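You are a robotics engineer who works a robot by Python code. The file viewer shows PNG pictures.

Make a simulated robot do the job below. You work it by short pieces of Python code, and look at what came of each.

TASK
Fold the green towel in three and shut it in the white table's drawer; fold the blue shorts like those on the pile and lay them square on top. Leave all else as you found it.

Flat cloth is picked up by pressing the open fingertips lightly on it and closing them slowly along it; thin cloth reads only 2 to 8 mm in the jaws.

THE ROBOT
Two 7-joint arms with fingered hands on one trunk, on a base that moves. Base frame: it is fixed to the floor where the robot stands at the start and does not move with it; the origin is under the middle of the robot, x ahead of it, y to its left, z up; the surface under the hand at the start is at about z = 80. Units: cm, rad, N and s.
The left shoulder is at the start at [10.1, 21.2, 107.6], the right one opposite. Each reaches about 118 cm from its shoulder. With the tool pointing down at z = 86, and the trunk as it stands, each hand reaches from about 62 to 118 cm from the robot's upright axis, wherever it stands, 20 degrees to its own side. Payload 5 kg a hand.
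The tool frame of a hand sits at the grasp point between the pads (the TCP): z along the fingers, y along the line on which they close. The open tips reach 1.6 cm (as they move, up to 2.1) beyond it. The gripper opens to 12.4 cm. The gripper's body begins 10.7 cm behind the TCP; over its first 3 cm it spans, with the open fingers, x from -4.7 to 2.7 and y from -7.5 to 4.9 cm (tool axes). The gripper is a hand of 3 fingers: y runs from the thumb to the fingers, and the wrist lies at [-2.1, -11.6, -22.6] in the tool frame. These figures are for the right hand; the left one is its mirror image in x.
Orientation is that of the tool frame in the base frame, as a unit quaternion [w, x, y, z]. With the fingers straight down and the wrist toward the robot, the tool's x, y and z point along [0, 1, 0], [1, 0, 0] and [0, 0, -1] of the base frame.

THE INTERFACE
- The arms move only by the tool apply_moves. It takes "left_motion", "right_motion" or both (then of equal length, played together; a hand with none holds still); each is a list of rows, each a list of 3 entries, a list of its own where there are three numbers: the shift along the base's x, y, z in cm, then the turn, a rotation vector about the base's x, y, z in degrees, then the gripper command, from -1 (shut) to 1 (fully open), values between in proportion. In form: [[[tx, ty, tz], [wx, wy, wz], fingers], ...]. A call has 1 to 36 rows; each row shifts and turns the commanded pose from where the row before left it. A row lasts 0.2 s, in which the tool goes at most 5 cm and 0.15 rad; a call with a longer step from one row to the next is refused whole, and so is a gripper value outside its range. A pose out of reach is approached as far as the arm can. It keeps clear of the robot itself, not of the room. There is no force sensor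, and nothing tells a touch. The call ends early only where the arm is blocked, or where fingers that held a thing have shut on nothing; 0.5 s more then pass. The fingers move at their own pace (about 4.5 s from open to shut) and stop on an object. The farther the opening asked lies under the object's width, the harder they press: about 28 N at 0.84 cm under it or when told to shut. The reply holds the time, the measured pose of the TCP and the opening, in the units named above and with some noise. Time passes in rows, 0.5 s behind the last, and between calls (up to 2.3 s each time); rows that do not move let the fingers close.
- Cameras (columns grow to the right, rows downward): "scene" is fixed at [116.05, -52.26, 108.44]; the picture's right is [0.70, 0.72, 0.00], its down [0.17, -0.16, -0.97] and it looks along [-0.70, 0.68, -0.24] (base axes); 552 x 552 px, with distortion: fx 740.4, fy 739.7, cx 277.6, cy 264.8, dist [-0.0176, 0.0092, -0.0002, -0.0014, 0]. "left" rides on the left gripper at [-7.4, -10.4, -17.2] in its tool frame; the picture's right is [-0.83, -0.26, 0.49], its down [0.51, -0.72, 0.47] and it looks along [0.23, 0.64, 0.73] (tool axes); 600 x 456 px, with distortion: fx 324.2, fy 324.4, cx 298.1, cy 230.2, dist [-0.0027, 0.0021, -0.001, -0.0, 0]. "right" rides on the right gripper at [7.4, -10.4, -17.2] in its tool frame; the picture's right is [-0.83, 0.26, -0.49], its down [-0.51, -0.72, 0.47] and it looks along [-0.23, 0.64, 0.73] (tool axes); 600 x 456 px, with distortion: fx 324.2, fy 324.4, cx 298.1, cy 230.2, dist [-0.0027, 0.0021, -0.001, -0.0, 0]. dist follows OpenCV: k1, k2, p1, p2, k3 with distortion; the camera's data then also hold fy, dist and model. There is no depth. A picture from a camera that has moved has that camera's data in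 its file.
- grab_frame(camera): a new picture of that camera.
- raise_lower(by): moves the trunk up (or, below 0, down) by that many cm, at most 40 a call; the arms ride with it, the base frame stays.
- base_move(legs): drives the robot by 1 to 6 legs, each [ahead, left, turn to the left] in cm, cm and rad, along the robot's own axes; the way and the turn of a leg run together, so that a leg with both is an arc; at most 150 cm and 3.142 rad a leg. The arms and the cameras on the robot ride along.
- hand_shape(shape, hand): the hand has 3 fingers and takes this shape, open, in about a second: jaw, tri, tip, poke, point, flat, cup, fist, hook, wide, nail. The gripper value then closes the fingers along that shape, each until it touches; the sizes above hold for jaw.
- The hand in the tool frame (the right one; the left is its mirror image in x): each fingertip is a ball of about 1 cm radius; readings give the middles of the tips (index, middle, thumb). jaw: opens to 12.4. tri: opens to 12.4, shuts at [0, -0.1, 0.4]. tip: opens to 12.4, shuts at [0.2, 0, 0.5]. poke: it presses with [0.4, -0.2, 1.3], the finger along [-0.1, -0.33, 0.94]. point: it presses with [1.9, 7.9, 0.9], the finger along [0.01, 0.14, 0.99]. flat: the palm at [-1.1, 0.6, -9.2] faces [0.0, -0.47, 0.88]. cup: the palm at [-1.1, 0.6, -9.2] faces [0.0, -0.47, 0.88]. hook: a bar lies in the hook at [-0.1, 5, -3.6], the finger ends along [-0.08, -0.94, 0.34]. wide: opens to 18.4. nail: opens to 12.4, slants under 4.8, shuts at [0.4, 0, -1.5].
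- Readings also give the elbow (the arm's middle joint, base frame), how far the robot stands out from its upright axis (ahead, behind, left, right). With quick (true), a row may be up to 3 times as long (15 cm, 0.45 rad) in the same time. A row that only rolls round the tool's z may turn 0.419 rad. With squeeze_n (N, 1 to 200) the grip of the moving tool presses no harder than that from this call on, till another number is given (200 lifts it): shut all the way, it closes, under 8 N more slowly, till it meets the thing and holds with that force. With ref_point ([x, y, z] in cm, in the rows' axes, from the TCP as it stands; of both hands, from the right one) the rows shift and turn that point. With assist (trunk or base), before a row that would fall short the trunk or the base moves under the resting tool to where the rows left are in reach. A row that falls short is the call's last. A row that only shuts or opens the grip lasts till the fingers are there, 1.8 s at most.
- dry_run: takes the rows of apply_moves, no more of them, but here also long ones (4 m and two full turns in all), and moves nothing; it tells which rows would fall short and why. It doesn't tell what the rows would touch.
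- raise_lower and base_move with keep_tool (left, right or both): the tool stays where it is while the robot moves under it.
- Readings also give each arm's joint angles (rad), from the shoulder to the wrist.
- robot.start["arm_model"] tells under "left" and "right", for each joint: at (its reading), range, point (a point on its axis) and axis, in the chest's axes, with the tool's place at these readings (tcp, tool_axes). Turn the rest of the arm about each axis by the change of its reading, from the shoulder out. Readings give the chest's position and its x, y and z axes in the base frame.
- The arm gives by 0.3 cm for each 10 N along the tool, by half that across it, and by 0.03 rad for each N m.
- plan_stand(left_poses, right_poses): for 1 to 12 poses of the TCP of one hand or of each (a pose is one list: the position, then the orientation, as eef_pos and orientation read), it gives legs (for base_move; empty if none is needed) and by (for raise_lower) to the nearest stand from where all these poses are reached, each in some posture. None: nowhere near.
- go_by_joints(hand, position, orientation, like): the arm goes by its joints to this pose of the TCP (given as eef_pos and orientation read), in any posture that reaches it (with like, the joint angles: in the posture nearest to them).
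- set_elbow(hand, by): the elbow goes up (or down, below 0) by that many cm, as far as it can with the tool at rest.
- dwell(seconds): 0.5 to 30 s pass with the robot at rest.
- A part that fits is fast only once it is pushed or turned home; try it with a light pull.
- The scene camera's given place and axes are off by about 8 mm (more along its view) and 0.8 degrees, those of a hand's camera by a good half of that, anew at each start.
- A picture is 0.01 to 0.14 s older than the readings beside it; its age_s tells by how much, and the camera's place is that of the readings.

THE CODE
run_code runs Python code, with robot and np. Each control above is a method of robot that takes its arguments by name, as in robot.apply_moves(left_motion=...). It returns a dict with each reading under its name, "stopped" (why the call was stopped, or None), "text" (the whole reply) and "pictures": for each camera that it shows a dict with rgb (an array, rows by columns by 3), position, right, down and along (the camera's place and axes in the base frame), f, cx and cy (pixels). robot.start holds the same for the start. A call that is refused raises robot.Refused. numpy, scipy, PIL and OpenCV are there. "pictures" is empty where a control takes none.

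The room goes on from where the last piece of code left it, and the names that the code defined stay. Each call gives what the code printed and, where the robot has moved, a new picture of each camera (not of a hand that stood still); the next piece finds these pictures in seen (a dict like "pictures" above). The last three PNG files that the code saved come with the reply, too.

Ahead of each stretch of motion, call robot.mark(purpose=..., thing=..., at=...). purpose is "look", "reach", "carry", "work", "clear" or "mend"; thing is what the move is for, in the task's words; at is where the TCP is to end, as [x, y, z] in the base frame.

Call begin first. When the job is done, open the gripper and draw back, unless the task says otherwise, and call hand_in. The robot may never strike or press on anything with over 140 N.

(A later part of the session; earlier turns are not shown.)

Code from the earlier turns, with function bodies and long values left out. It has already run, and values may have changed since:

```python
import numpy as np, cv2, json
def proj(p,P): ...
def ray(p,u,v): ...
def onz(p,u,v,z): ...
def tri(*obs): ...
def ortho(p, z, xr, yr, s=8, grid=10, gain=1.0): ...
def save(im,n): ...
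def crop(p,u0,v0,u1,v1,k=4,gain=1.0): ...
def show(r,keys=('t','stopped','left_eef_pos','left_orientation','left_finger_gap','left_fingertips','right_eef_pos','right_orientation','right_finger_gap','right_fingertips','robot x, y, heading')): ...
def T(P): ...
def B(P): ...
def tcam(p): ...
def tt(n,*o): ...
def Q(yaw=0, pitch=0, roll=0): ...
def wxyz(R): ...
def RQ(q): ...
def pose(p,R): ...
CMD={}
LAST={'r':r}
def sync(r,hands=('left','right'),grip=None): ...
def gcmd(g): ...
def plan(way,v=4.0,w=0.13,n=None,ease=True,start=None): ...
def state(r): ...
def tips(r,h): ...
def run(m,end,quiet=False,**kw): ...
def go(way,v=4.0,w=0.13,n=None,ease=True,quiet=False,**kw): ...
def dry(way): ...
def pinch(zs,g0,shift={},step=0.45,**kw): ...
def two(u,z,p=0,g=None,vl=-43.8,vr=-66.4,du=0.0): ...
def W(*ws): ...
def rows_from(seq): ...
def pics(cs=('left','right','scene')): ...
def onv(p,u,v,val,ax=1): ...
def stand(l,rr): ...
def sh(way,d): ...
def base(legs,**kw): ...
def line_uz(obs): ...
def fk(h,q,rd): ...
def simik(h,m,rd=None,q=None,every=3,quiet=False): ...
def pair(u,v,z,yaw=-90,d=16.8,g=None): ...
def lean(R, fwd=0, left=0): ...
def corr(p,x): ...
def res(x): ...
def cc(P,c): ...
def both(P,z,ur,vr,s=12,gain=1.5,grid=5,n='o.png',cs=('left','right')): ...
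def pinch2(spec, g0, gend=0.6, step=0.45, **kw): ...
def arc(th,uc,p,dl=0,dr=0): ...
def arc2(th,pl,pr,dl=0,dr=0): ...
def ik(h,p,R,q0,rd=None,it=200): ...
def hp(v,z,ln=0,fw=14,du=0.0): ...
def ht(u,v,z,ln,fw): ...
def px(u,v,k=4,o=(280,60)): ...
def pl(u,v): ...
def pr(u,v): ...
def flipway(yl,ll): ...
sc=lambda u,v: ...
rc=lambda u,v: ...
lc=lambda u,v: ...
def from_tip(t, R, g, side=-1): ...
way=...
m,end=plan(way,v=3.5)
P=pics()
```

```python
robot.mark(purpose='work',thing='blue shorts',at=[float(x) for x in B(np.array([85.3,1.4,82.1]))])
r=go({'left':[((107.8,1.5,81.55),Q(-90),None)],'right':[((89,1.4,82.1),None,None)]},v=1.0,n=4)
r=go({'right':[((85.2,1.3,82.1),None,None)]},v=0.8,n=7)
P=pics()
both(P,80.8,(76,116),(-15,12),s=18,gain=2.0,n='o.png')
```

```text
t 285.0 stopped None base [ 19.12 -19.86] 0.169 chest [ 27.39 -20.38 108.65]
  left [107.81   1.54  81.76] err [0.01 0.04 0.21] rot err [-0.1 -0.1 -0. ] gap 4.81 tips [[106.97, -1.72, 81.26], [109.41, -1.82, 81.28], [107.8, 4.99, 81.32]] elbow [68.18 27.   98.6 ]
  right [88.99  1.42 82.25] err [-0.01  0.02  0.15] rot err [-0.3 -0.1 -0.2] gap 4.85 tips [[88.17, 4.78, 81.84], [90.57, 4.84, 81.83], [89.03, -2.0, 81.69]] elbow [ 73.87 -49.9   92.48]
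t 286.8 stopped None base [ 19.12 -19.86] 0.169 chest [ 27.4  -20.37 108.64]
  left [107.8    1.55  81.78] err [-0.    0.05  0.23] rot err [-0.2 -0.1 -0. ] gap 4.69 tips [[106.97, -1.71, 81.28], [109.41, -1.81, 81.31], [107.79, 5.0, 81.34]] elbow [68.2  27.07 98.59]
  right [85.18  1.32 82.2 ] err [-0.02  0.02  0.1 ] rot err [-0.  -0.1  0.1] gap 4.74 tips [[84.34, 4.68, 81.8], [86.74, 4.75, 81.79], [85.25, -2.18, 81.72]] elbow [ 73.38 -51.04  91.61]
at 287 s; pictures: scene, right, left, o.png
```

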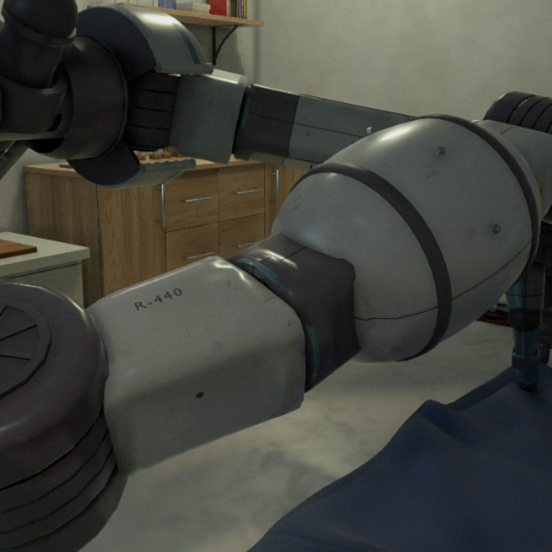

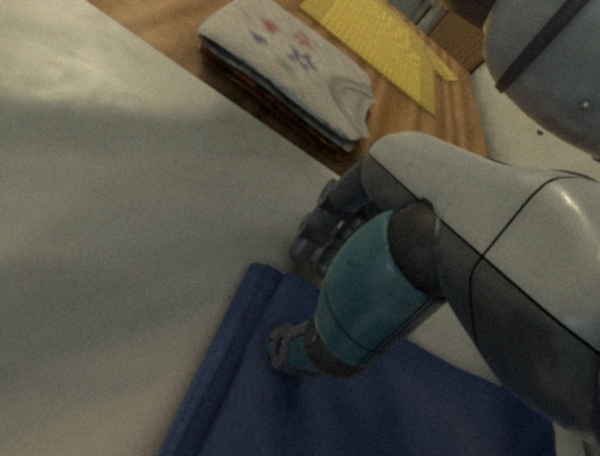

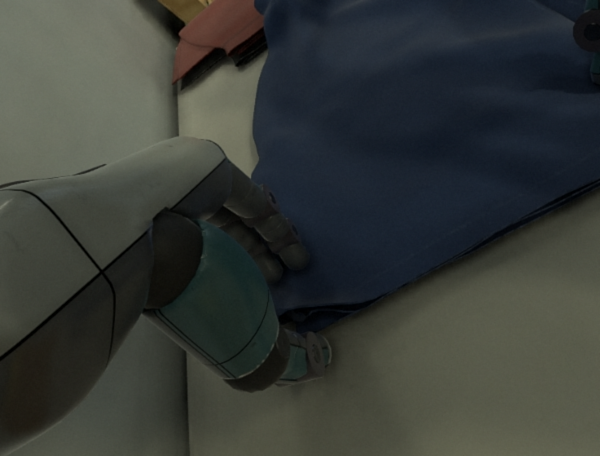

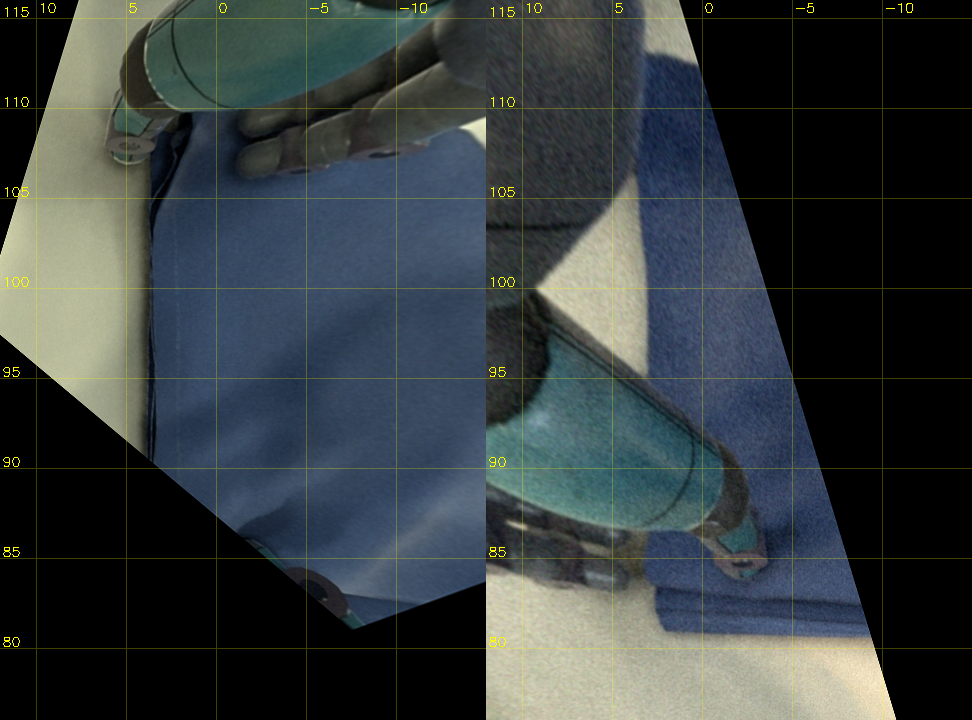

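```python
robot.mark(purpose='reach',thing='blue shorts',at=[float(x) for x in B(np.array([107.8,-0.5,81.5]))])
g0=4.8
gs=[g0,g0]+list(np.arange(g0-0.45,1.3,-0.45));ge=gs+list(np.linspace(gs[-1],0.6,4)[1:]);gs=gs+[0,0,0]
sL=[];sR=[]
for i,(g,e) in enumerate(zip(gs,ge)):
    ln=np.interp(e,[0.6,2,4.8],[-6,-3,-1.3]);R_=lean(Q(-90),0,ln)
    sL.append((from_tip((107.8,-1.85,81.07),R_,e,+1),R_,g))
    R2=lean(Q(90),0,0.5 if i else 1.2)
    sR.append((from_tip((85.2,-2.2,81.25 if i else 81.4),R2,e,-1),R2,g))
print(np.round(sL[0][0],2),np.round(sL[-1][0],2),np.round(sR[1][0],2),np.round(sR[-1][0],2))
r=run(*rows_from({'left':sL,'right':sR}))
pl_,pr_=CMD['left']['p'],CMD['right']['p']
r=go({'left':[(pl_+[0,1.0,5],Q(-90),None)],'right':[(pr_+[0,1.0,5],Q(90),None)]},v=1.4)
P=pics()
save(crop(P['left'],200,130,600,456,k=3,gain=2.4),'c1.png')
save(crop(P['right'],130,200,480,456,k=3,gain=2.2),'c2.png')
```

```text
[107.8    1.61  81.39] [107.8   -0.47  81.33] [85.2   1.25 81.68] [85.2  -0.85 81.66]
t 289.7 stopped None base [ 19.12 -19.86] 0.169 chest [ 27.35 -20.39 108.65]
  left [107.81  -0.3   81.6 ] err [0.01 0.16 0.27] rot err [ 0.1 -0.2 -0. ] gap 0.92 tips [[106.99, -1.64, 81.31], [109.45, -1.46, 81.5], [107.61, 0.49, 81.38]] elbow [68.03 26.72 97.11]
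  right [85.15 -0.76 81.92] err [-0.05  0.09  0.26] rot err [ 0.2 -0.2 -0.2] gap 1.05 tips [[84.32, 0.62, 81.54], [86.67, 0.62, 81.6], [85.02, -1.33, 81.88]] elbow [ 73.1  -52.7   91.89]
t 291.2 stopped None base [ 19.12 -19.86] 0.169 chest [ 27.44 -20.36 108.77]
  left [107.76   0.59  86.26] err [-0.04  0.05 -0.07] rot err [-0.2  0.1 -0.2] gap 0.48 tips [[106.91, -0.7, 85.79], [109.29, -0.31, 86.0], [107.62, 1.35, 86.03]] elbow [ 68.83  26.57 100.59]
  right [85.16  0.21 86.64] err [-0.04  0.06 -0.02] rot err [-0.1  0.1 -0.2] gap 0.94 tips [[84.48, 1.7, 86.3], [86.63, 1.5, 86.27], [85.03, -0.36, 86.61]] elbow [ 74.3 -51.1  94.7]
at 291 s; pictures: scene, right, left, c1.png, c2.png
```

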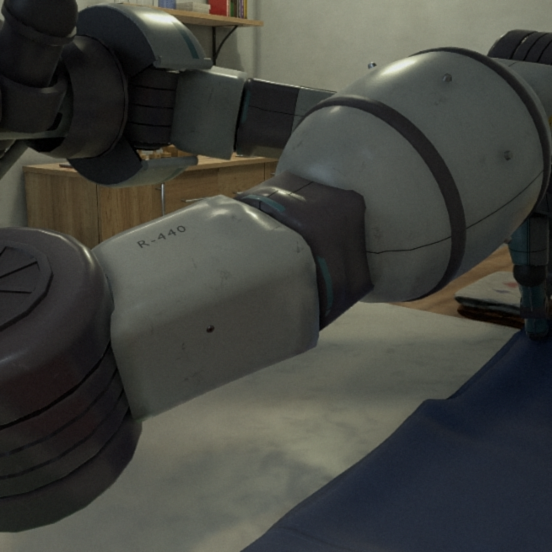

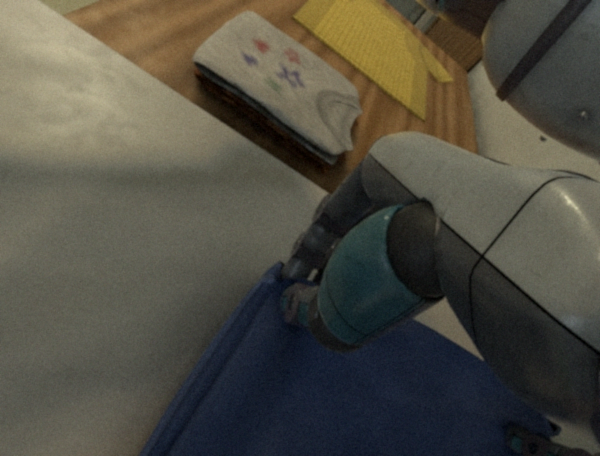

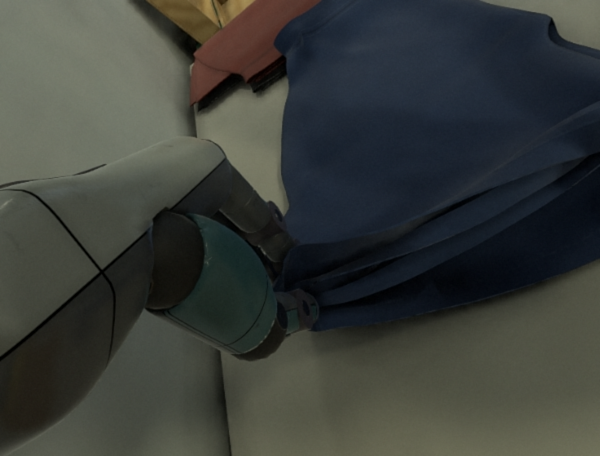

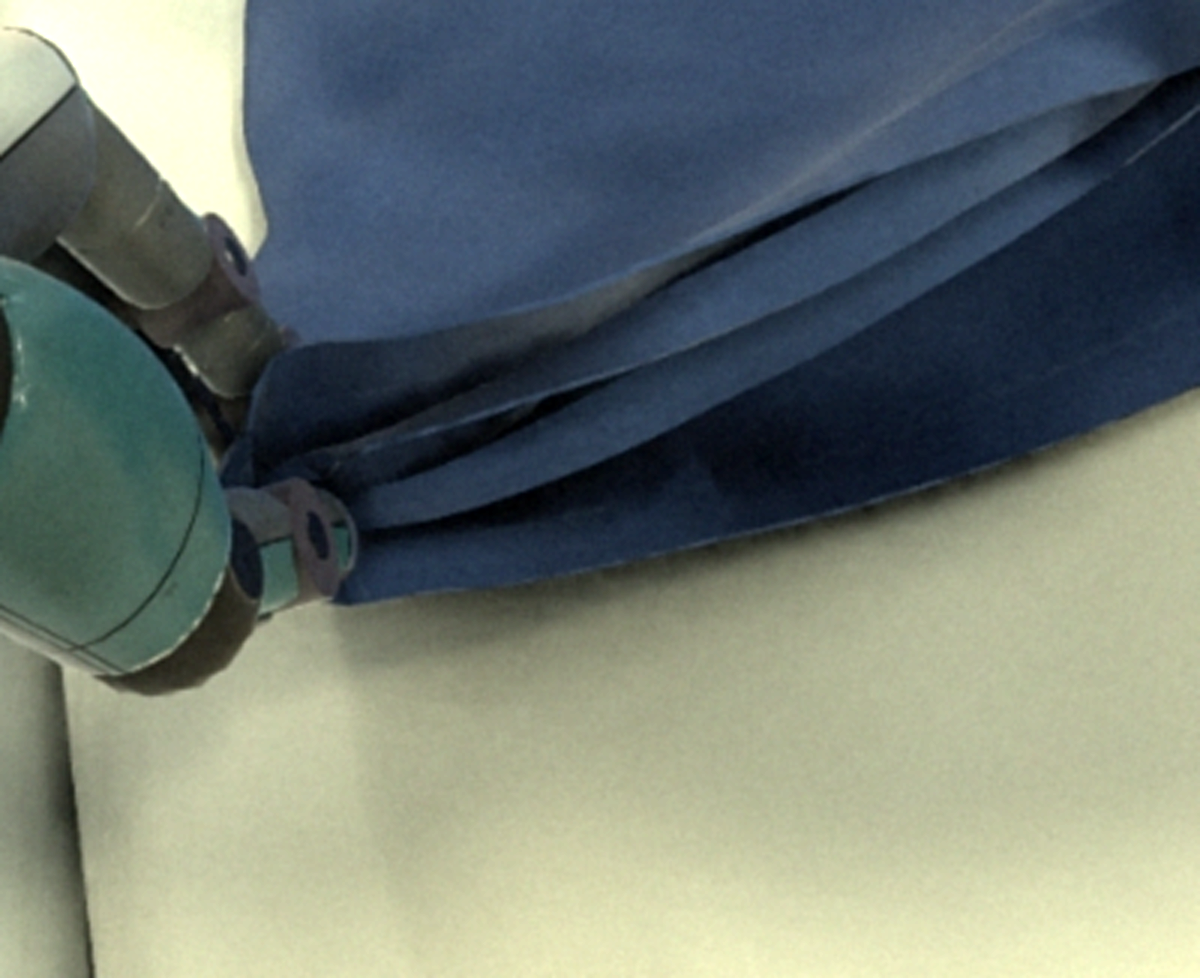

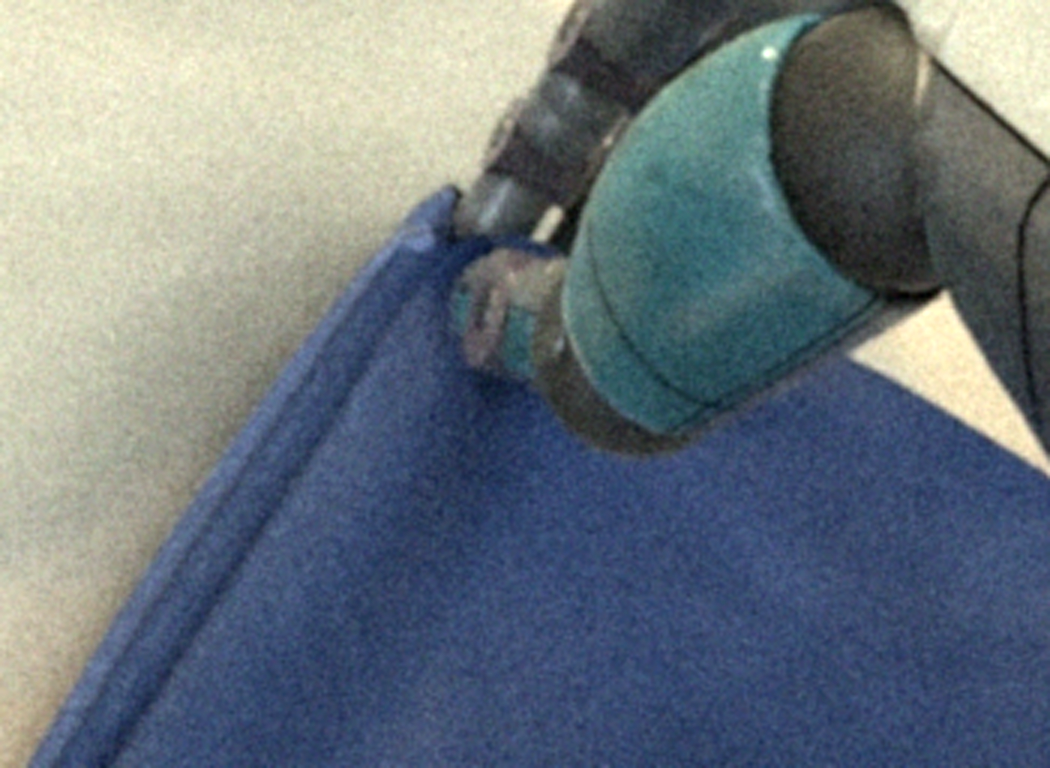

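```python
robot.mark(purpose='work',thing='blue shorts',at=[float(x) for x in B(np.array([107.8,9.5,87.]))])
r=go({'left':[((108.0,9.8,87),None,None)],'right':[((84.9,9.4,87.3),None,None)]},v=1.3)
P=pics()
both(P,81,(72,118),(-48,15),s=11,gain=2.0,n='o.png')
save(crop(P['left'],170,0,600,200,k=3,gain=2.4),'c1.png')
```

```text
t 293.5 stopped None base [ 19.12 -19.86] 0.169 chest [ 27.45 -20.36 108.64]
  left [107.91   9.86  86.99] err [-0.09  0.06 -0.01] rot err [-0.3  0.1 -0.2] gap 0.32 tips [[106.82, 8.75, 86.56], [109.36, 8.98, 86.56], [107.77, 10.62, 86.76]] elbow [ 67.27  29.29 101.41]
  right [85.05  9.43 87.28] err [ 0.15  0.03 -0.02] rot err [-0.2  0.1 -0.3] gap 0.87 tips [[84.05, 10.75, 86.83], [86.52, 10.72, 86.91], [85.01, 8.83, 87.14]] elbow [ 75.66 -42.61  96.09]
at 294 s; pictures: scene, right, left, o.png, c1.png
```

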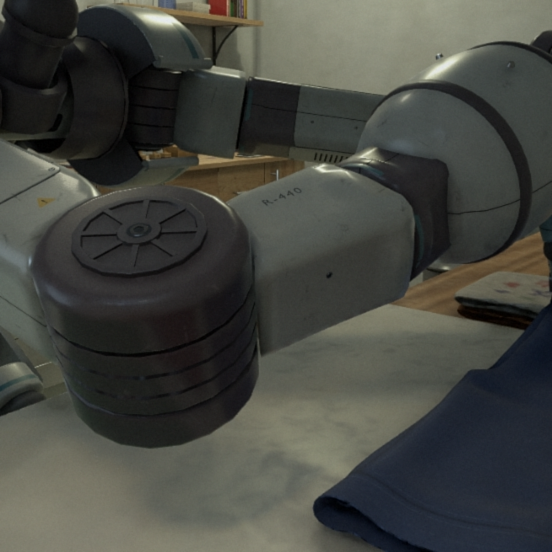

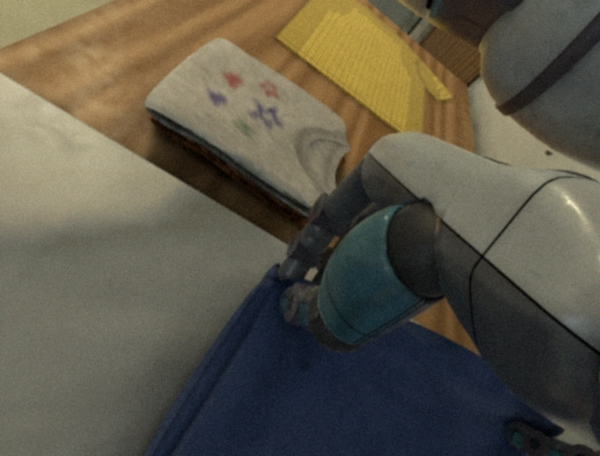

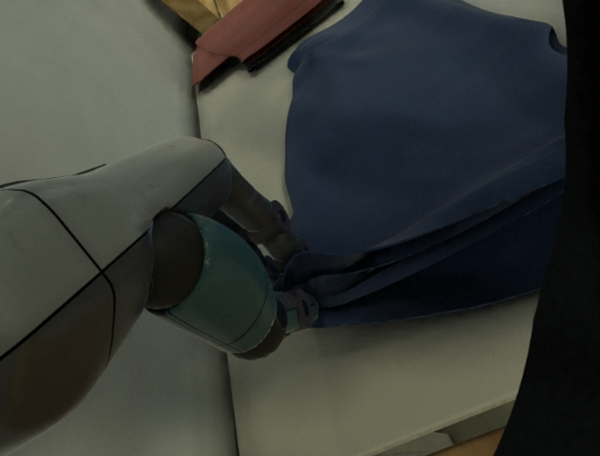

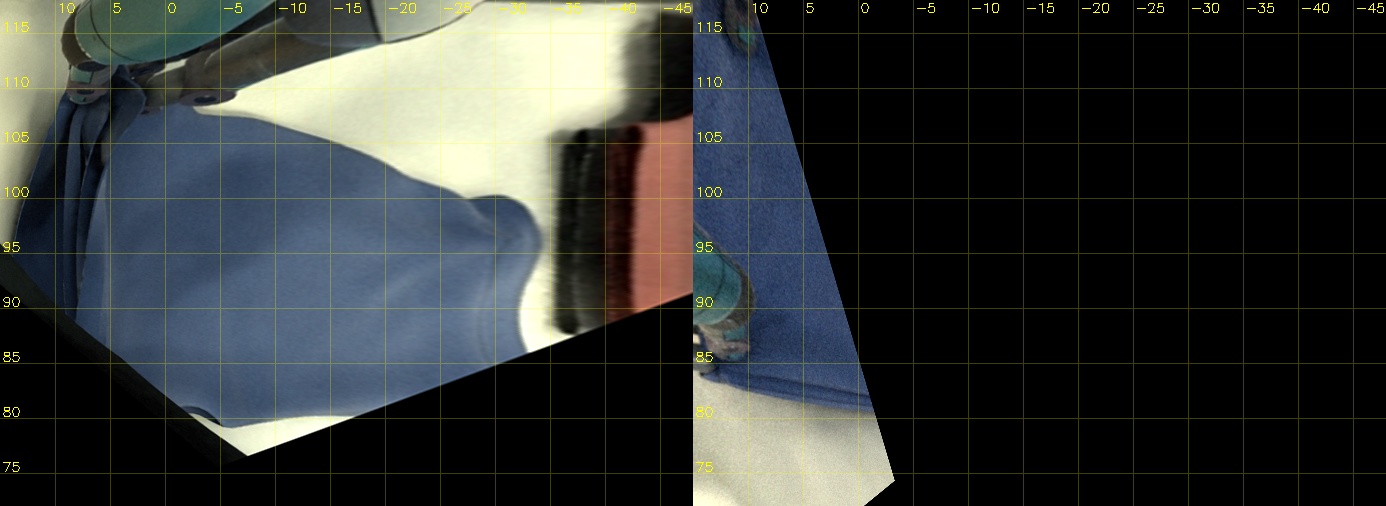

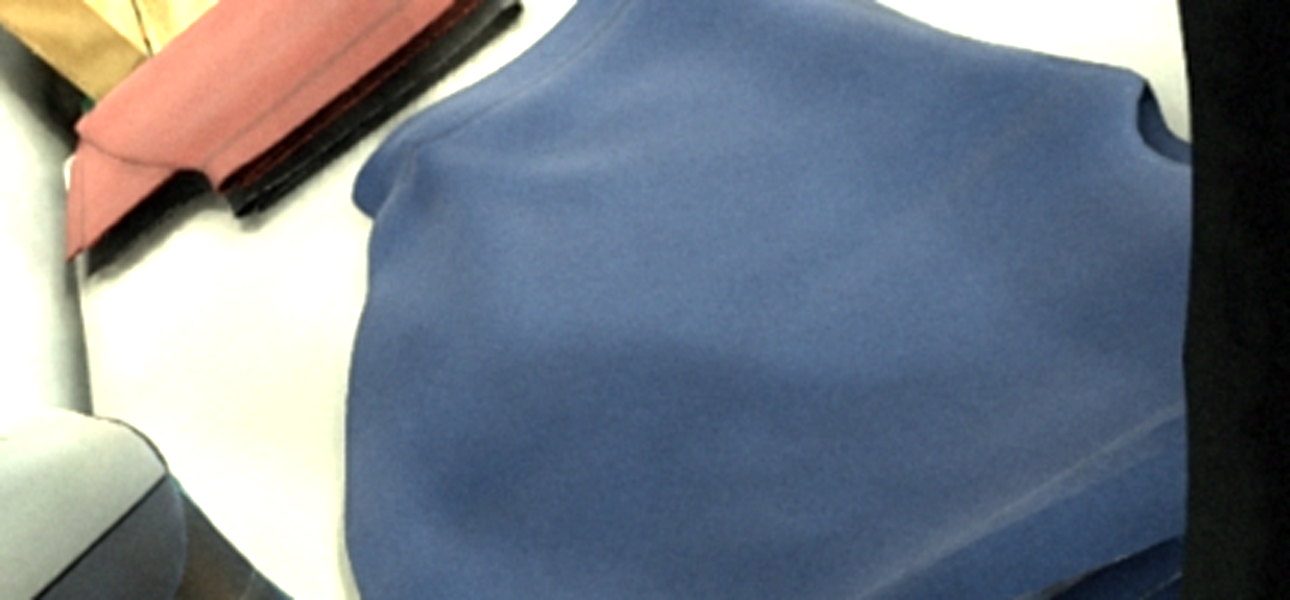

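```python
L=cc(P,'left');S=cc(P,'scene')
print(onz(S,314,512,80.6).round(1),onz(S,380,551,80.2).round(1),onz(S,470,371,81.2).round(1))
save(crop(P['scene'],290,340,552,552,k=4,gain=2.4),'c3.png')
def xf(v,z,k): return ((108,v,z),lean(Q(-90),0,38*k),None),((85,v-0.3,z+0.3),lean(Q(90),5*k,33*k),None)
pts=[(3,93.3,0.15),(-7,96.2,0.4),(-17,93.3,0.7),(-22.8,87.6,0.95)]
way={'left':[xf(*p)[0] for p in pts],'right':[xf(*p)[1] for p in pts]}
w2={'left':way['left']+[xf(-24.4,84.3,1)[0]],'right':way['right']+[xf(-24.4,84.3,1)[1]]}
m,end=plan(w2,v=2.5); print(len(m['left_motion']),robot.dry_run(**m)['text'][:100])
for h in('left','right'):
    q=simik(h,m,every=4); print(h,q.round(2),fk(h,q,LAST['r'])[2][[3,4,5]].round(0).tolist())
```

```text
[ 80.7 -32.9  80.6] [ 86.1 -33.6  80.2] [79.7 -3.7 81.2]
21 every row is in reach
left fingertips at the last pose, as now bent (base frame): [[109.6, -6.4, 83.
1 [108.   9.  88.] [ 2.02  0.7  -1.1   1.03  1.88 -1.59 -1.23] elbow [ 67.  29. 102.] wrist [110.  21. 110.]
5 [108.   4.  93.] [ 2.11  0.63 -1.14  1.09  1.83 -1.62 -1.08] elbow [ 70.  26. 105.] wrist [110.  13. 117.]
9 [108.  -5.  96.] [ 2.19  0.51 -1.21  1.1   1.74 -1.64 -0.93] elbow [ 73.  21. 108.] wrist [110.   1. 121.]
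13 [108. -14.  95.] [ 2.23  0.34 -1.3   1.07  1.65 -1.66 -0.83] elbow [ 75.  14. 109.] wrist [110. -11. 120.]
17 [108. -21.  90.] [ 2.23  0.17 -1.41  0.96  1.55 -1.66 -0.77] elbow [ 77.   5. 109.] wrist [110. -23. 115.]
21 [108. -24.  84.] [ 2.19  0.07 -1.47  0.88  1.49 -1.64 -0.76] elbow [ 77.   1. 107.] wrist [110. -29. 109.]
left [ 2.19  0.07 -1.47  0.88  1.49 -1.64 -0.76] [[77.0, 1.0, 107.0], [89.0, -7.0, 107.0], [110.0, -29.0, 109.0]]
1 [85.  9. 88.] [ 1.95  0.1  -1.19  1.58  1.41 -1.28 -0.18] elbow [ 76. -43.  96.] wrist [ 87.  -3. 110.]
5 [85.  3. 93.] [ 1.96  0.22 -1.09  1.7   1.48 -1.29 -0.19] elbow [ 75. -49.  97.] wrist [ 87. -10. 115.]
9 [85. -5. 96.] [ 1.89  0.4  -0.98  1.83  1.57 -1.26 -0.26] elbow [ 73. -58.  95.] wrist [ 87. -21. 116.]
13 [ 85. -14.  95.] [ 1.74  0.59 -0.85  1.93  1.68 -1.18 -0.43] elbow [ 67. -66.  91.] wrist [ 86. -32. 112.]
17 [ 85. -21.  90.] [ 1.52  0.74 -0.72  1.96  1.83 -1.08 -0.7 ] elbow [ 59. -72.  86.] wrist [ 86. -42. 105.]
21 [ 85. -25.  84.] [ 1.35  0.78 -0.65  1.94  1.93 -1.04 -0.92] elbow [ 54. -74.  82.] wrist [ 86. -47.  97.]
right [ 1.35  0.78 -0.65  1.94  1.93 -1.04 -0.92] [[54.0, -74.0, 82.0], [66.0, -66.0, 86.0], [86.0, -47.0, 97.0]]
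at 294 s; pictures: scene, c3.png
```

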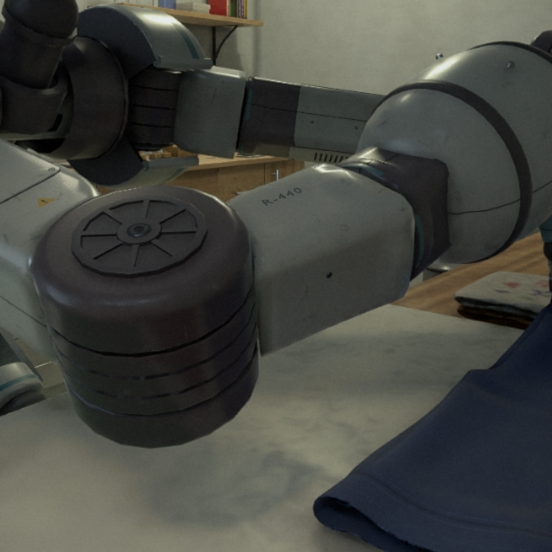

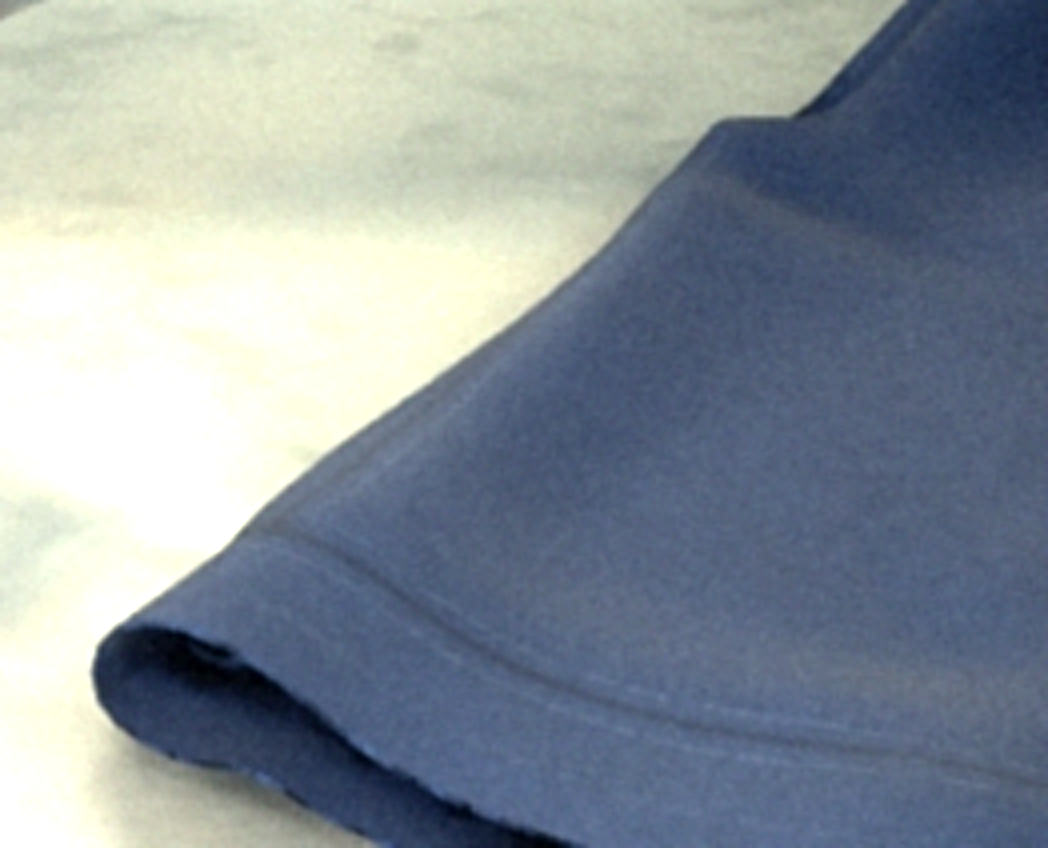

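```python
robot.mark(purpose='work',thing='blue shorts',at=[float(x) for x in B(np.array([85,-24.7,84.6]))])
r=robot.set_elbow(hand='right',by=16); LAST['r']=r; state(r); print(r['right_joint angles'])
m,end=plan(w2,v=2.5); print(len(m['left_motion']),robot.dry_run(**m)['text'][:100])
q=simik('right',m,every=4)
```

```text
t 295.0 stopped None base [ 19.12 -19.86] 0.169 chest [ 27.45 -20.35 108.58]
  left [107.88   9.88  86.99] err [-0.12  0.08 -0.01] rot err [-0.2  0.1 -0.2] gap 0.32 tips [[106.78, 8.77, 86.56], [109.32, 9.01, 86.56], [107.74, 10.64, 86.76]] elbow [ 67.27  29.29 101.41]
  right [85.04  9.47 87.31] err [0.14 0.07 0.01] rot err [-0.2 -0.4 -0. ] gap 0.85 tips [[84.05, 10.78, 86.85], [86.52, 10.77, 86.96], [85.01, 8.87, 87.17]] elbow [ 76.64 -45.09 112.19]
[2.32, 0.15, -1.648, 1.571, 1.791, -0.874, -0.199]
21 every row is in reach
left fingertips at the last pose, as now bent (base frame): [[109.6, -6.4, 83.
1 [85.  9. 88.] [ 2.32  0.16 -1.64  1.58  1.8  -0.87 -0.2 ] elbow [ 77. -46. 112.] wrist [ 87.  -3. 110.]
5 [85.  3. 93.] [ 2.35  0.32 -1.57  1.7   1.84 -0.88 -0.24] elbow [ 75. -53. 114.] wrist [ 87. -10. 115.]
9 [85. -5. 96.] [ 2.31  0.53 -1.5   1.84  1.9  -0.84 -0.34] elbow [ 72. -63. 112.] wrist [ 87. -21. 116.]
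13 [ 85. -14.  95.] [ 2.17  0.75 -1.41  1.94  2.   -0.79 -0.56] elbow [ 66. -72. 107.] wrist [ 86. -32. 113.]
17 [ 85. -21.  90.] [ 1.95  0.92 -1.3   1.97  2.17 -0.74 -0.89] elbow [ 60. -78. 100.] wrist [ 86. -42. 105.]
21 [ 85. -25.  85.] [ 1.77  0.98 -1.23  1.94  2.29 -0.73 -1.15] elbow [ 56. -79.  96.] wrist [ 86. -47.  97.]
at 295 s; pictures: scene
```

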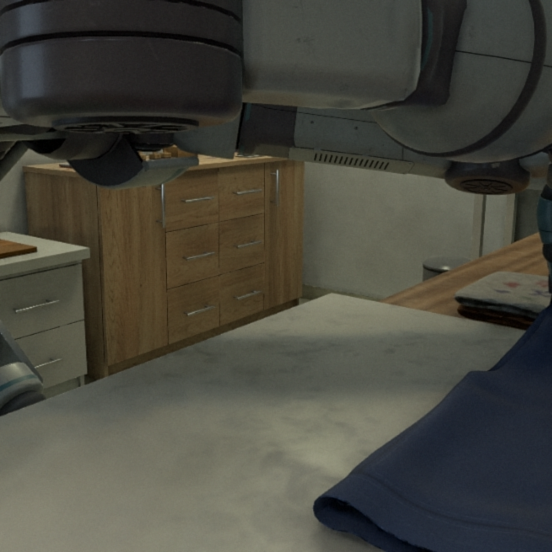

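```python
r=go(way,v=2.3)
P=pics()
both(P,81.5,(72,118),(-42,8),s=12,gain=2.0,n='o.png')
```

```text
t 299.9 stopped None base [ 19.12 -19.86] 0.169 chest [ 27.46 -20.36 108.61]
  left [107.89 -22.74  87.59] err [-0.11  0.06 -0.01] rot err [0.1 0.1 0.1] gap 0.17 tips [[107.2, -23.38, 86.45], [109.43, -23.23, 86.86], [107.92, -22.05, 87.83]] elbow [ 76.96   2.54 108.49]
  right [ 85.01 -23.06  87.94] err [0.01 0.04 0.04] rot err [ 0.2  0.1 -0.1] gap 0.83 tips [[83.99, -21.7, 88.16], [86.44, -21.76, 88.43], [84.96, -23.56, 87.6]] elbow [ 57.85 -78.69  97.62]
at 300 s; pictures: scene, right, left, o.png
```

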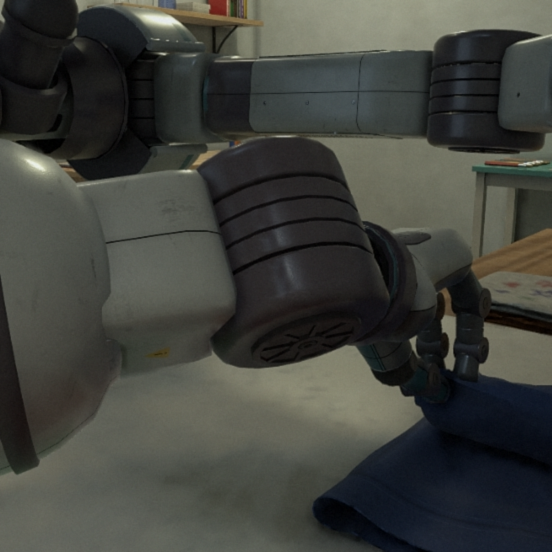

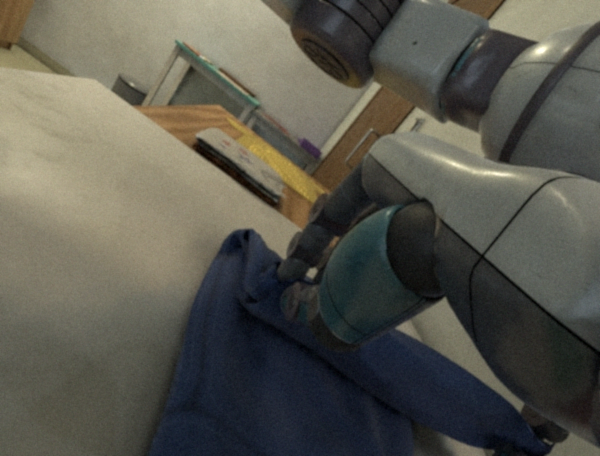

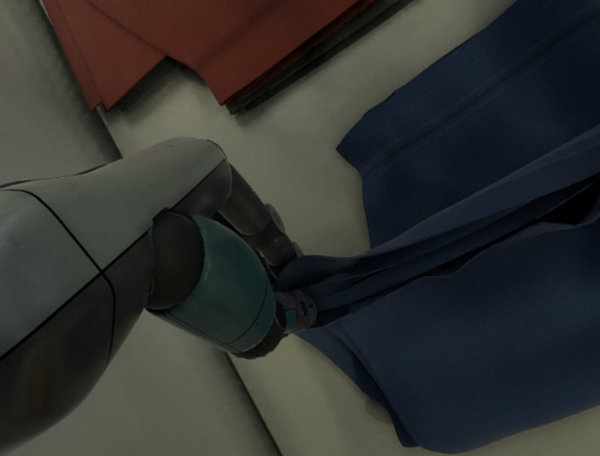

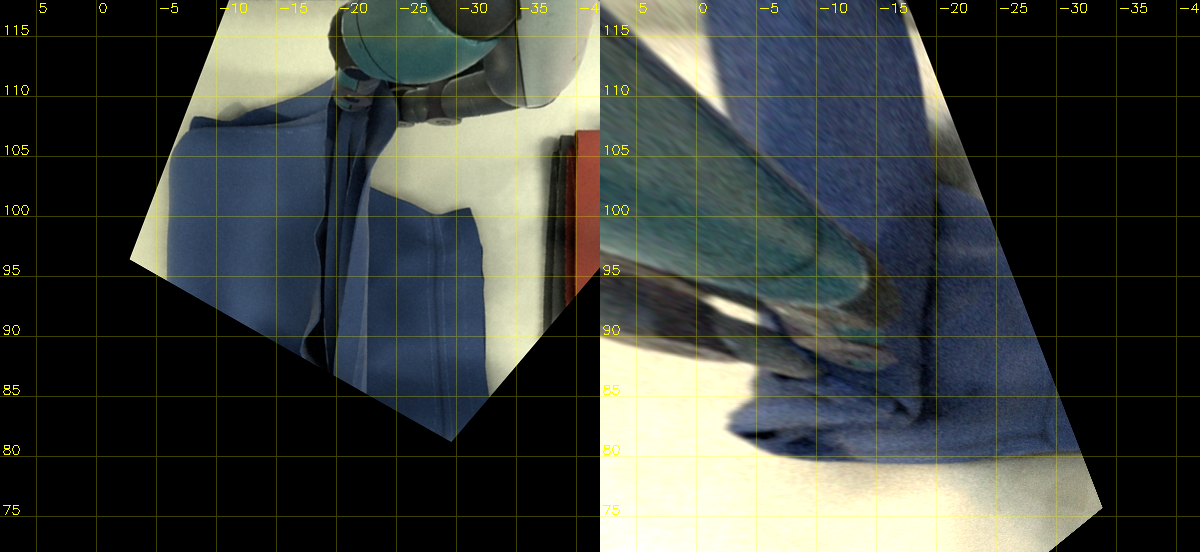

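```python
r=go({'left':[((108,-24.2,83.6),lean(Q(-90),0,38),None)],'right':[((85,-24.5,83.9),lean(Q(90),5,35),None)]},v=1.1,n=5,quiet=True)
robot.mark(purpose='clear',thing='blue shorts',at=[float(x) for x in B(np.array([106,-25,95.]))])
RL,RR=CMD['left']['R'],CMD['right']['R']
sL=[];sR=[]
for dv,dz in [(0,0),(0,0),(0,0),(0,0),(0.4,0),(1.3,0),(2.5,0),(3.7,0),(4.9,0),(6,0.2),(6.8,0.9)]:
    sL.append(((108,-24.2-dv,83.6+dz),RL,2.3));sR.append(((85,-24.5-dv,83.9+dz),RR,2.5))
r=run(*rows_from({'left':sL,'right':sR}),quiet=True)
r=go({'left':[((107.7,-31,88),None,None),((105,-14,98),lean(Q(-90),0,0),6)],'right':[((85,-31.3,88.5),None,None),((83,-20,98),Q(90),6)]},v=3.2)
P=pics()
both(P,82,(72,118),(-42,8),s=12,gain=2.0,n='o.png')
```

```text
t 307.2 stopped None base [ 19.12 -19.87] 0.169 chest [ 27.45 -20.36 108.66]
  left [104.96 -13.9   98.02] err [-0.04  0.1   0.02] rot err [-0.1 -0.1 -0. ] gap 5.92 tips [[104.15, -17.8, 97.48], [106.51, -17.86, 97.61], [104.96, -9.84, 97.63]] elbow [ 72.54  21.05 105.7 ]
  right [ 82.99 -19.98  98.02] err [-0.01  0.02  0.02] rot err [-0.  -0.2 -0. ] gap 5.92 tips [[82.06, -16.13, 97.47], [84.65, -15.88, 97.49], [83.01, -24.09, 97.54]] elbow [ 66.8  -70.9  111.61]
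at 307 s; pictures: scene, right, left, o.png
```

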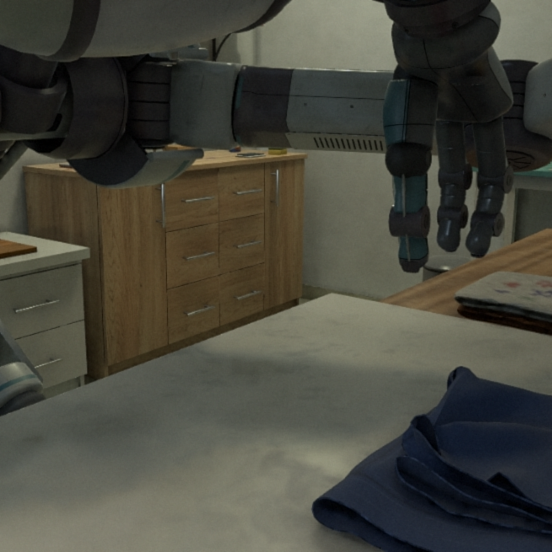

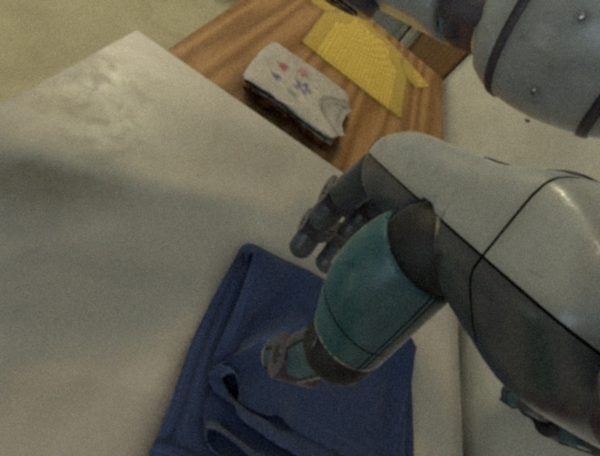

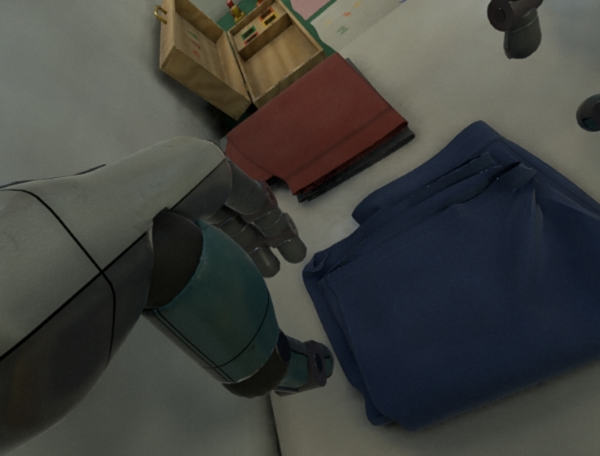

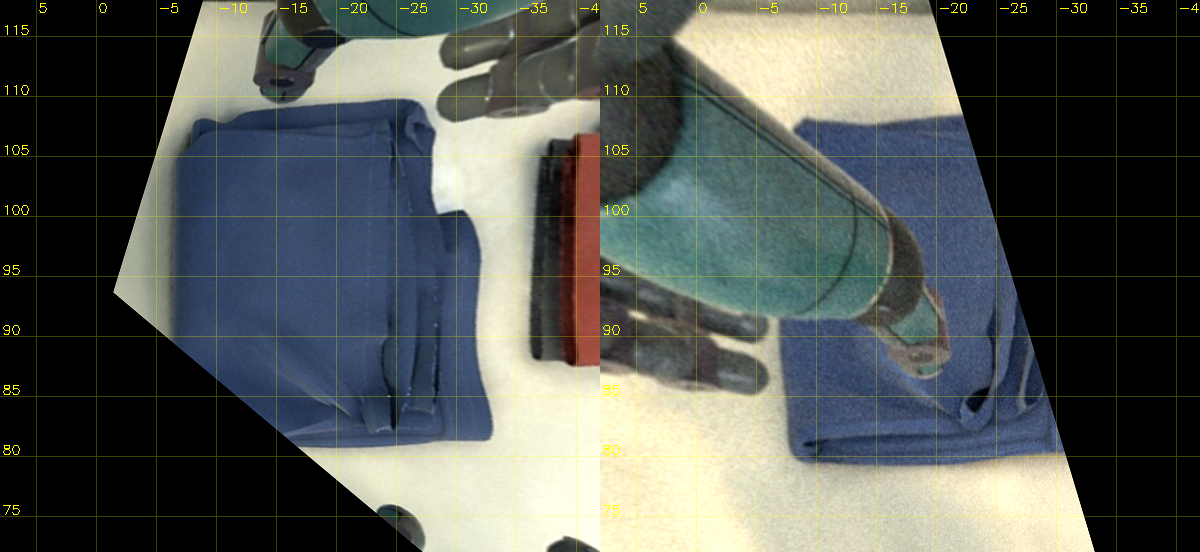

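```python
save(crop(P['left'],290,100,600,440,k=4,gain=2.4),'c1.png')
save(crop(P['scene'],300,350,552,552,k=5,gain=2.4),'c3.png')
save(crop(P['right'],140,230,430,456,k=4,gain=2.2),'c2.png')
```

```text
at 307 s; pictures: c1.png, c3.png, c2.png
```

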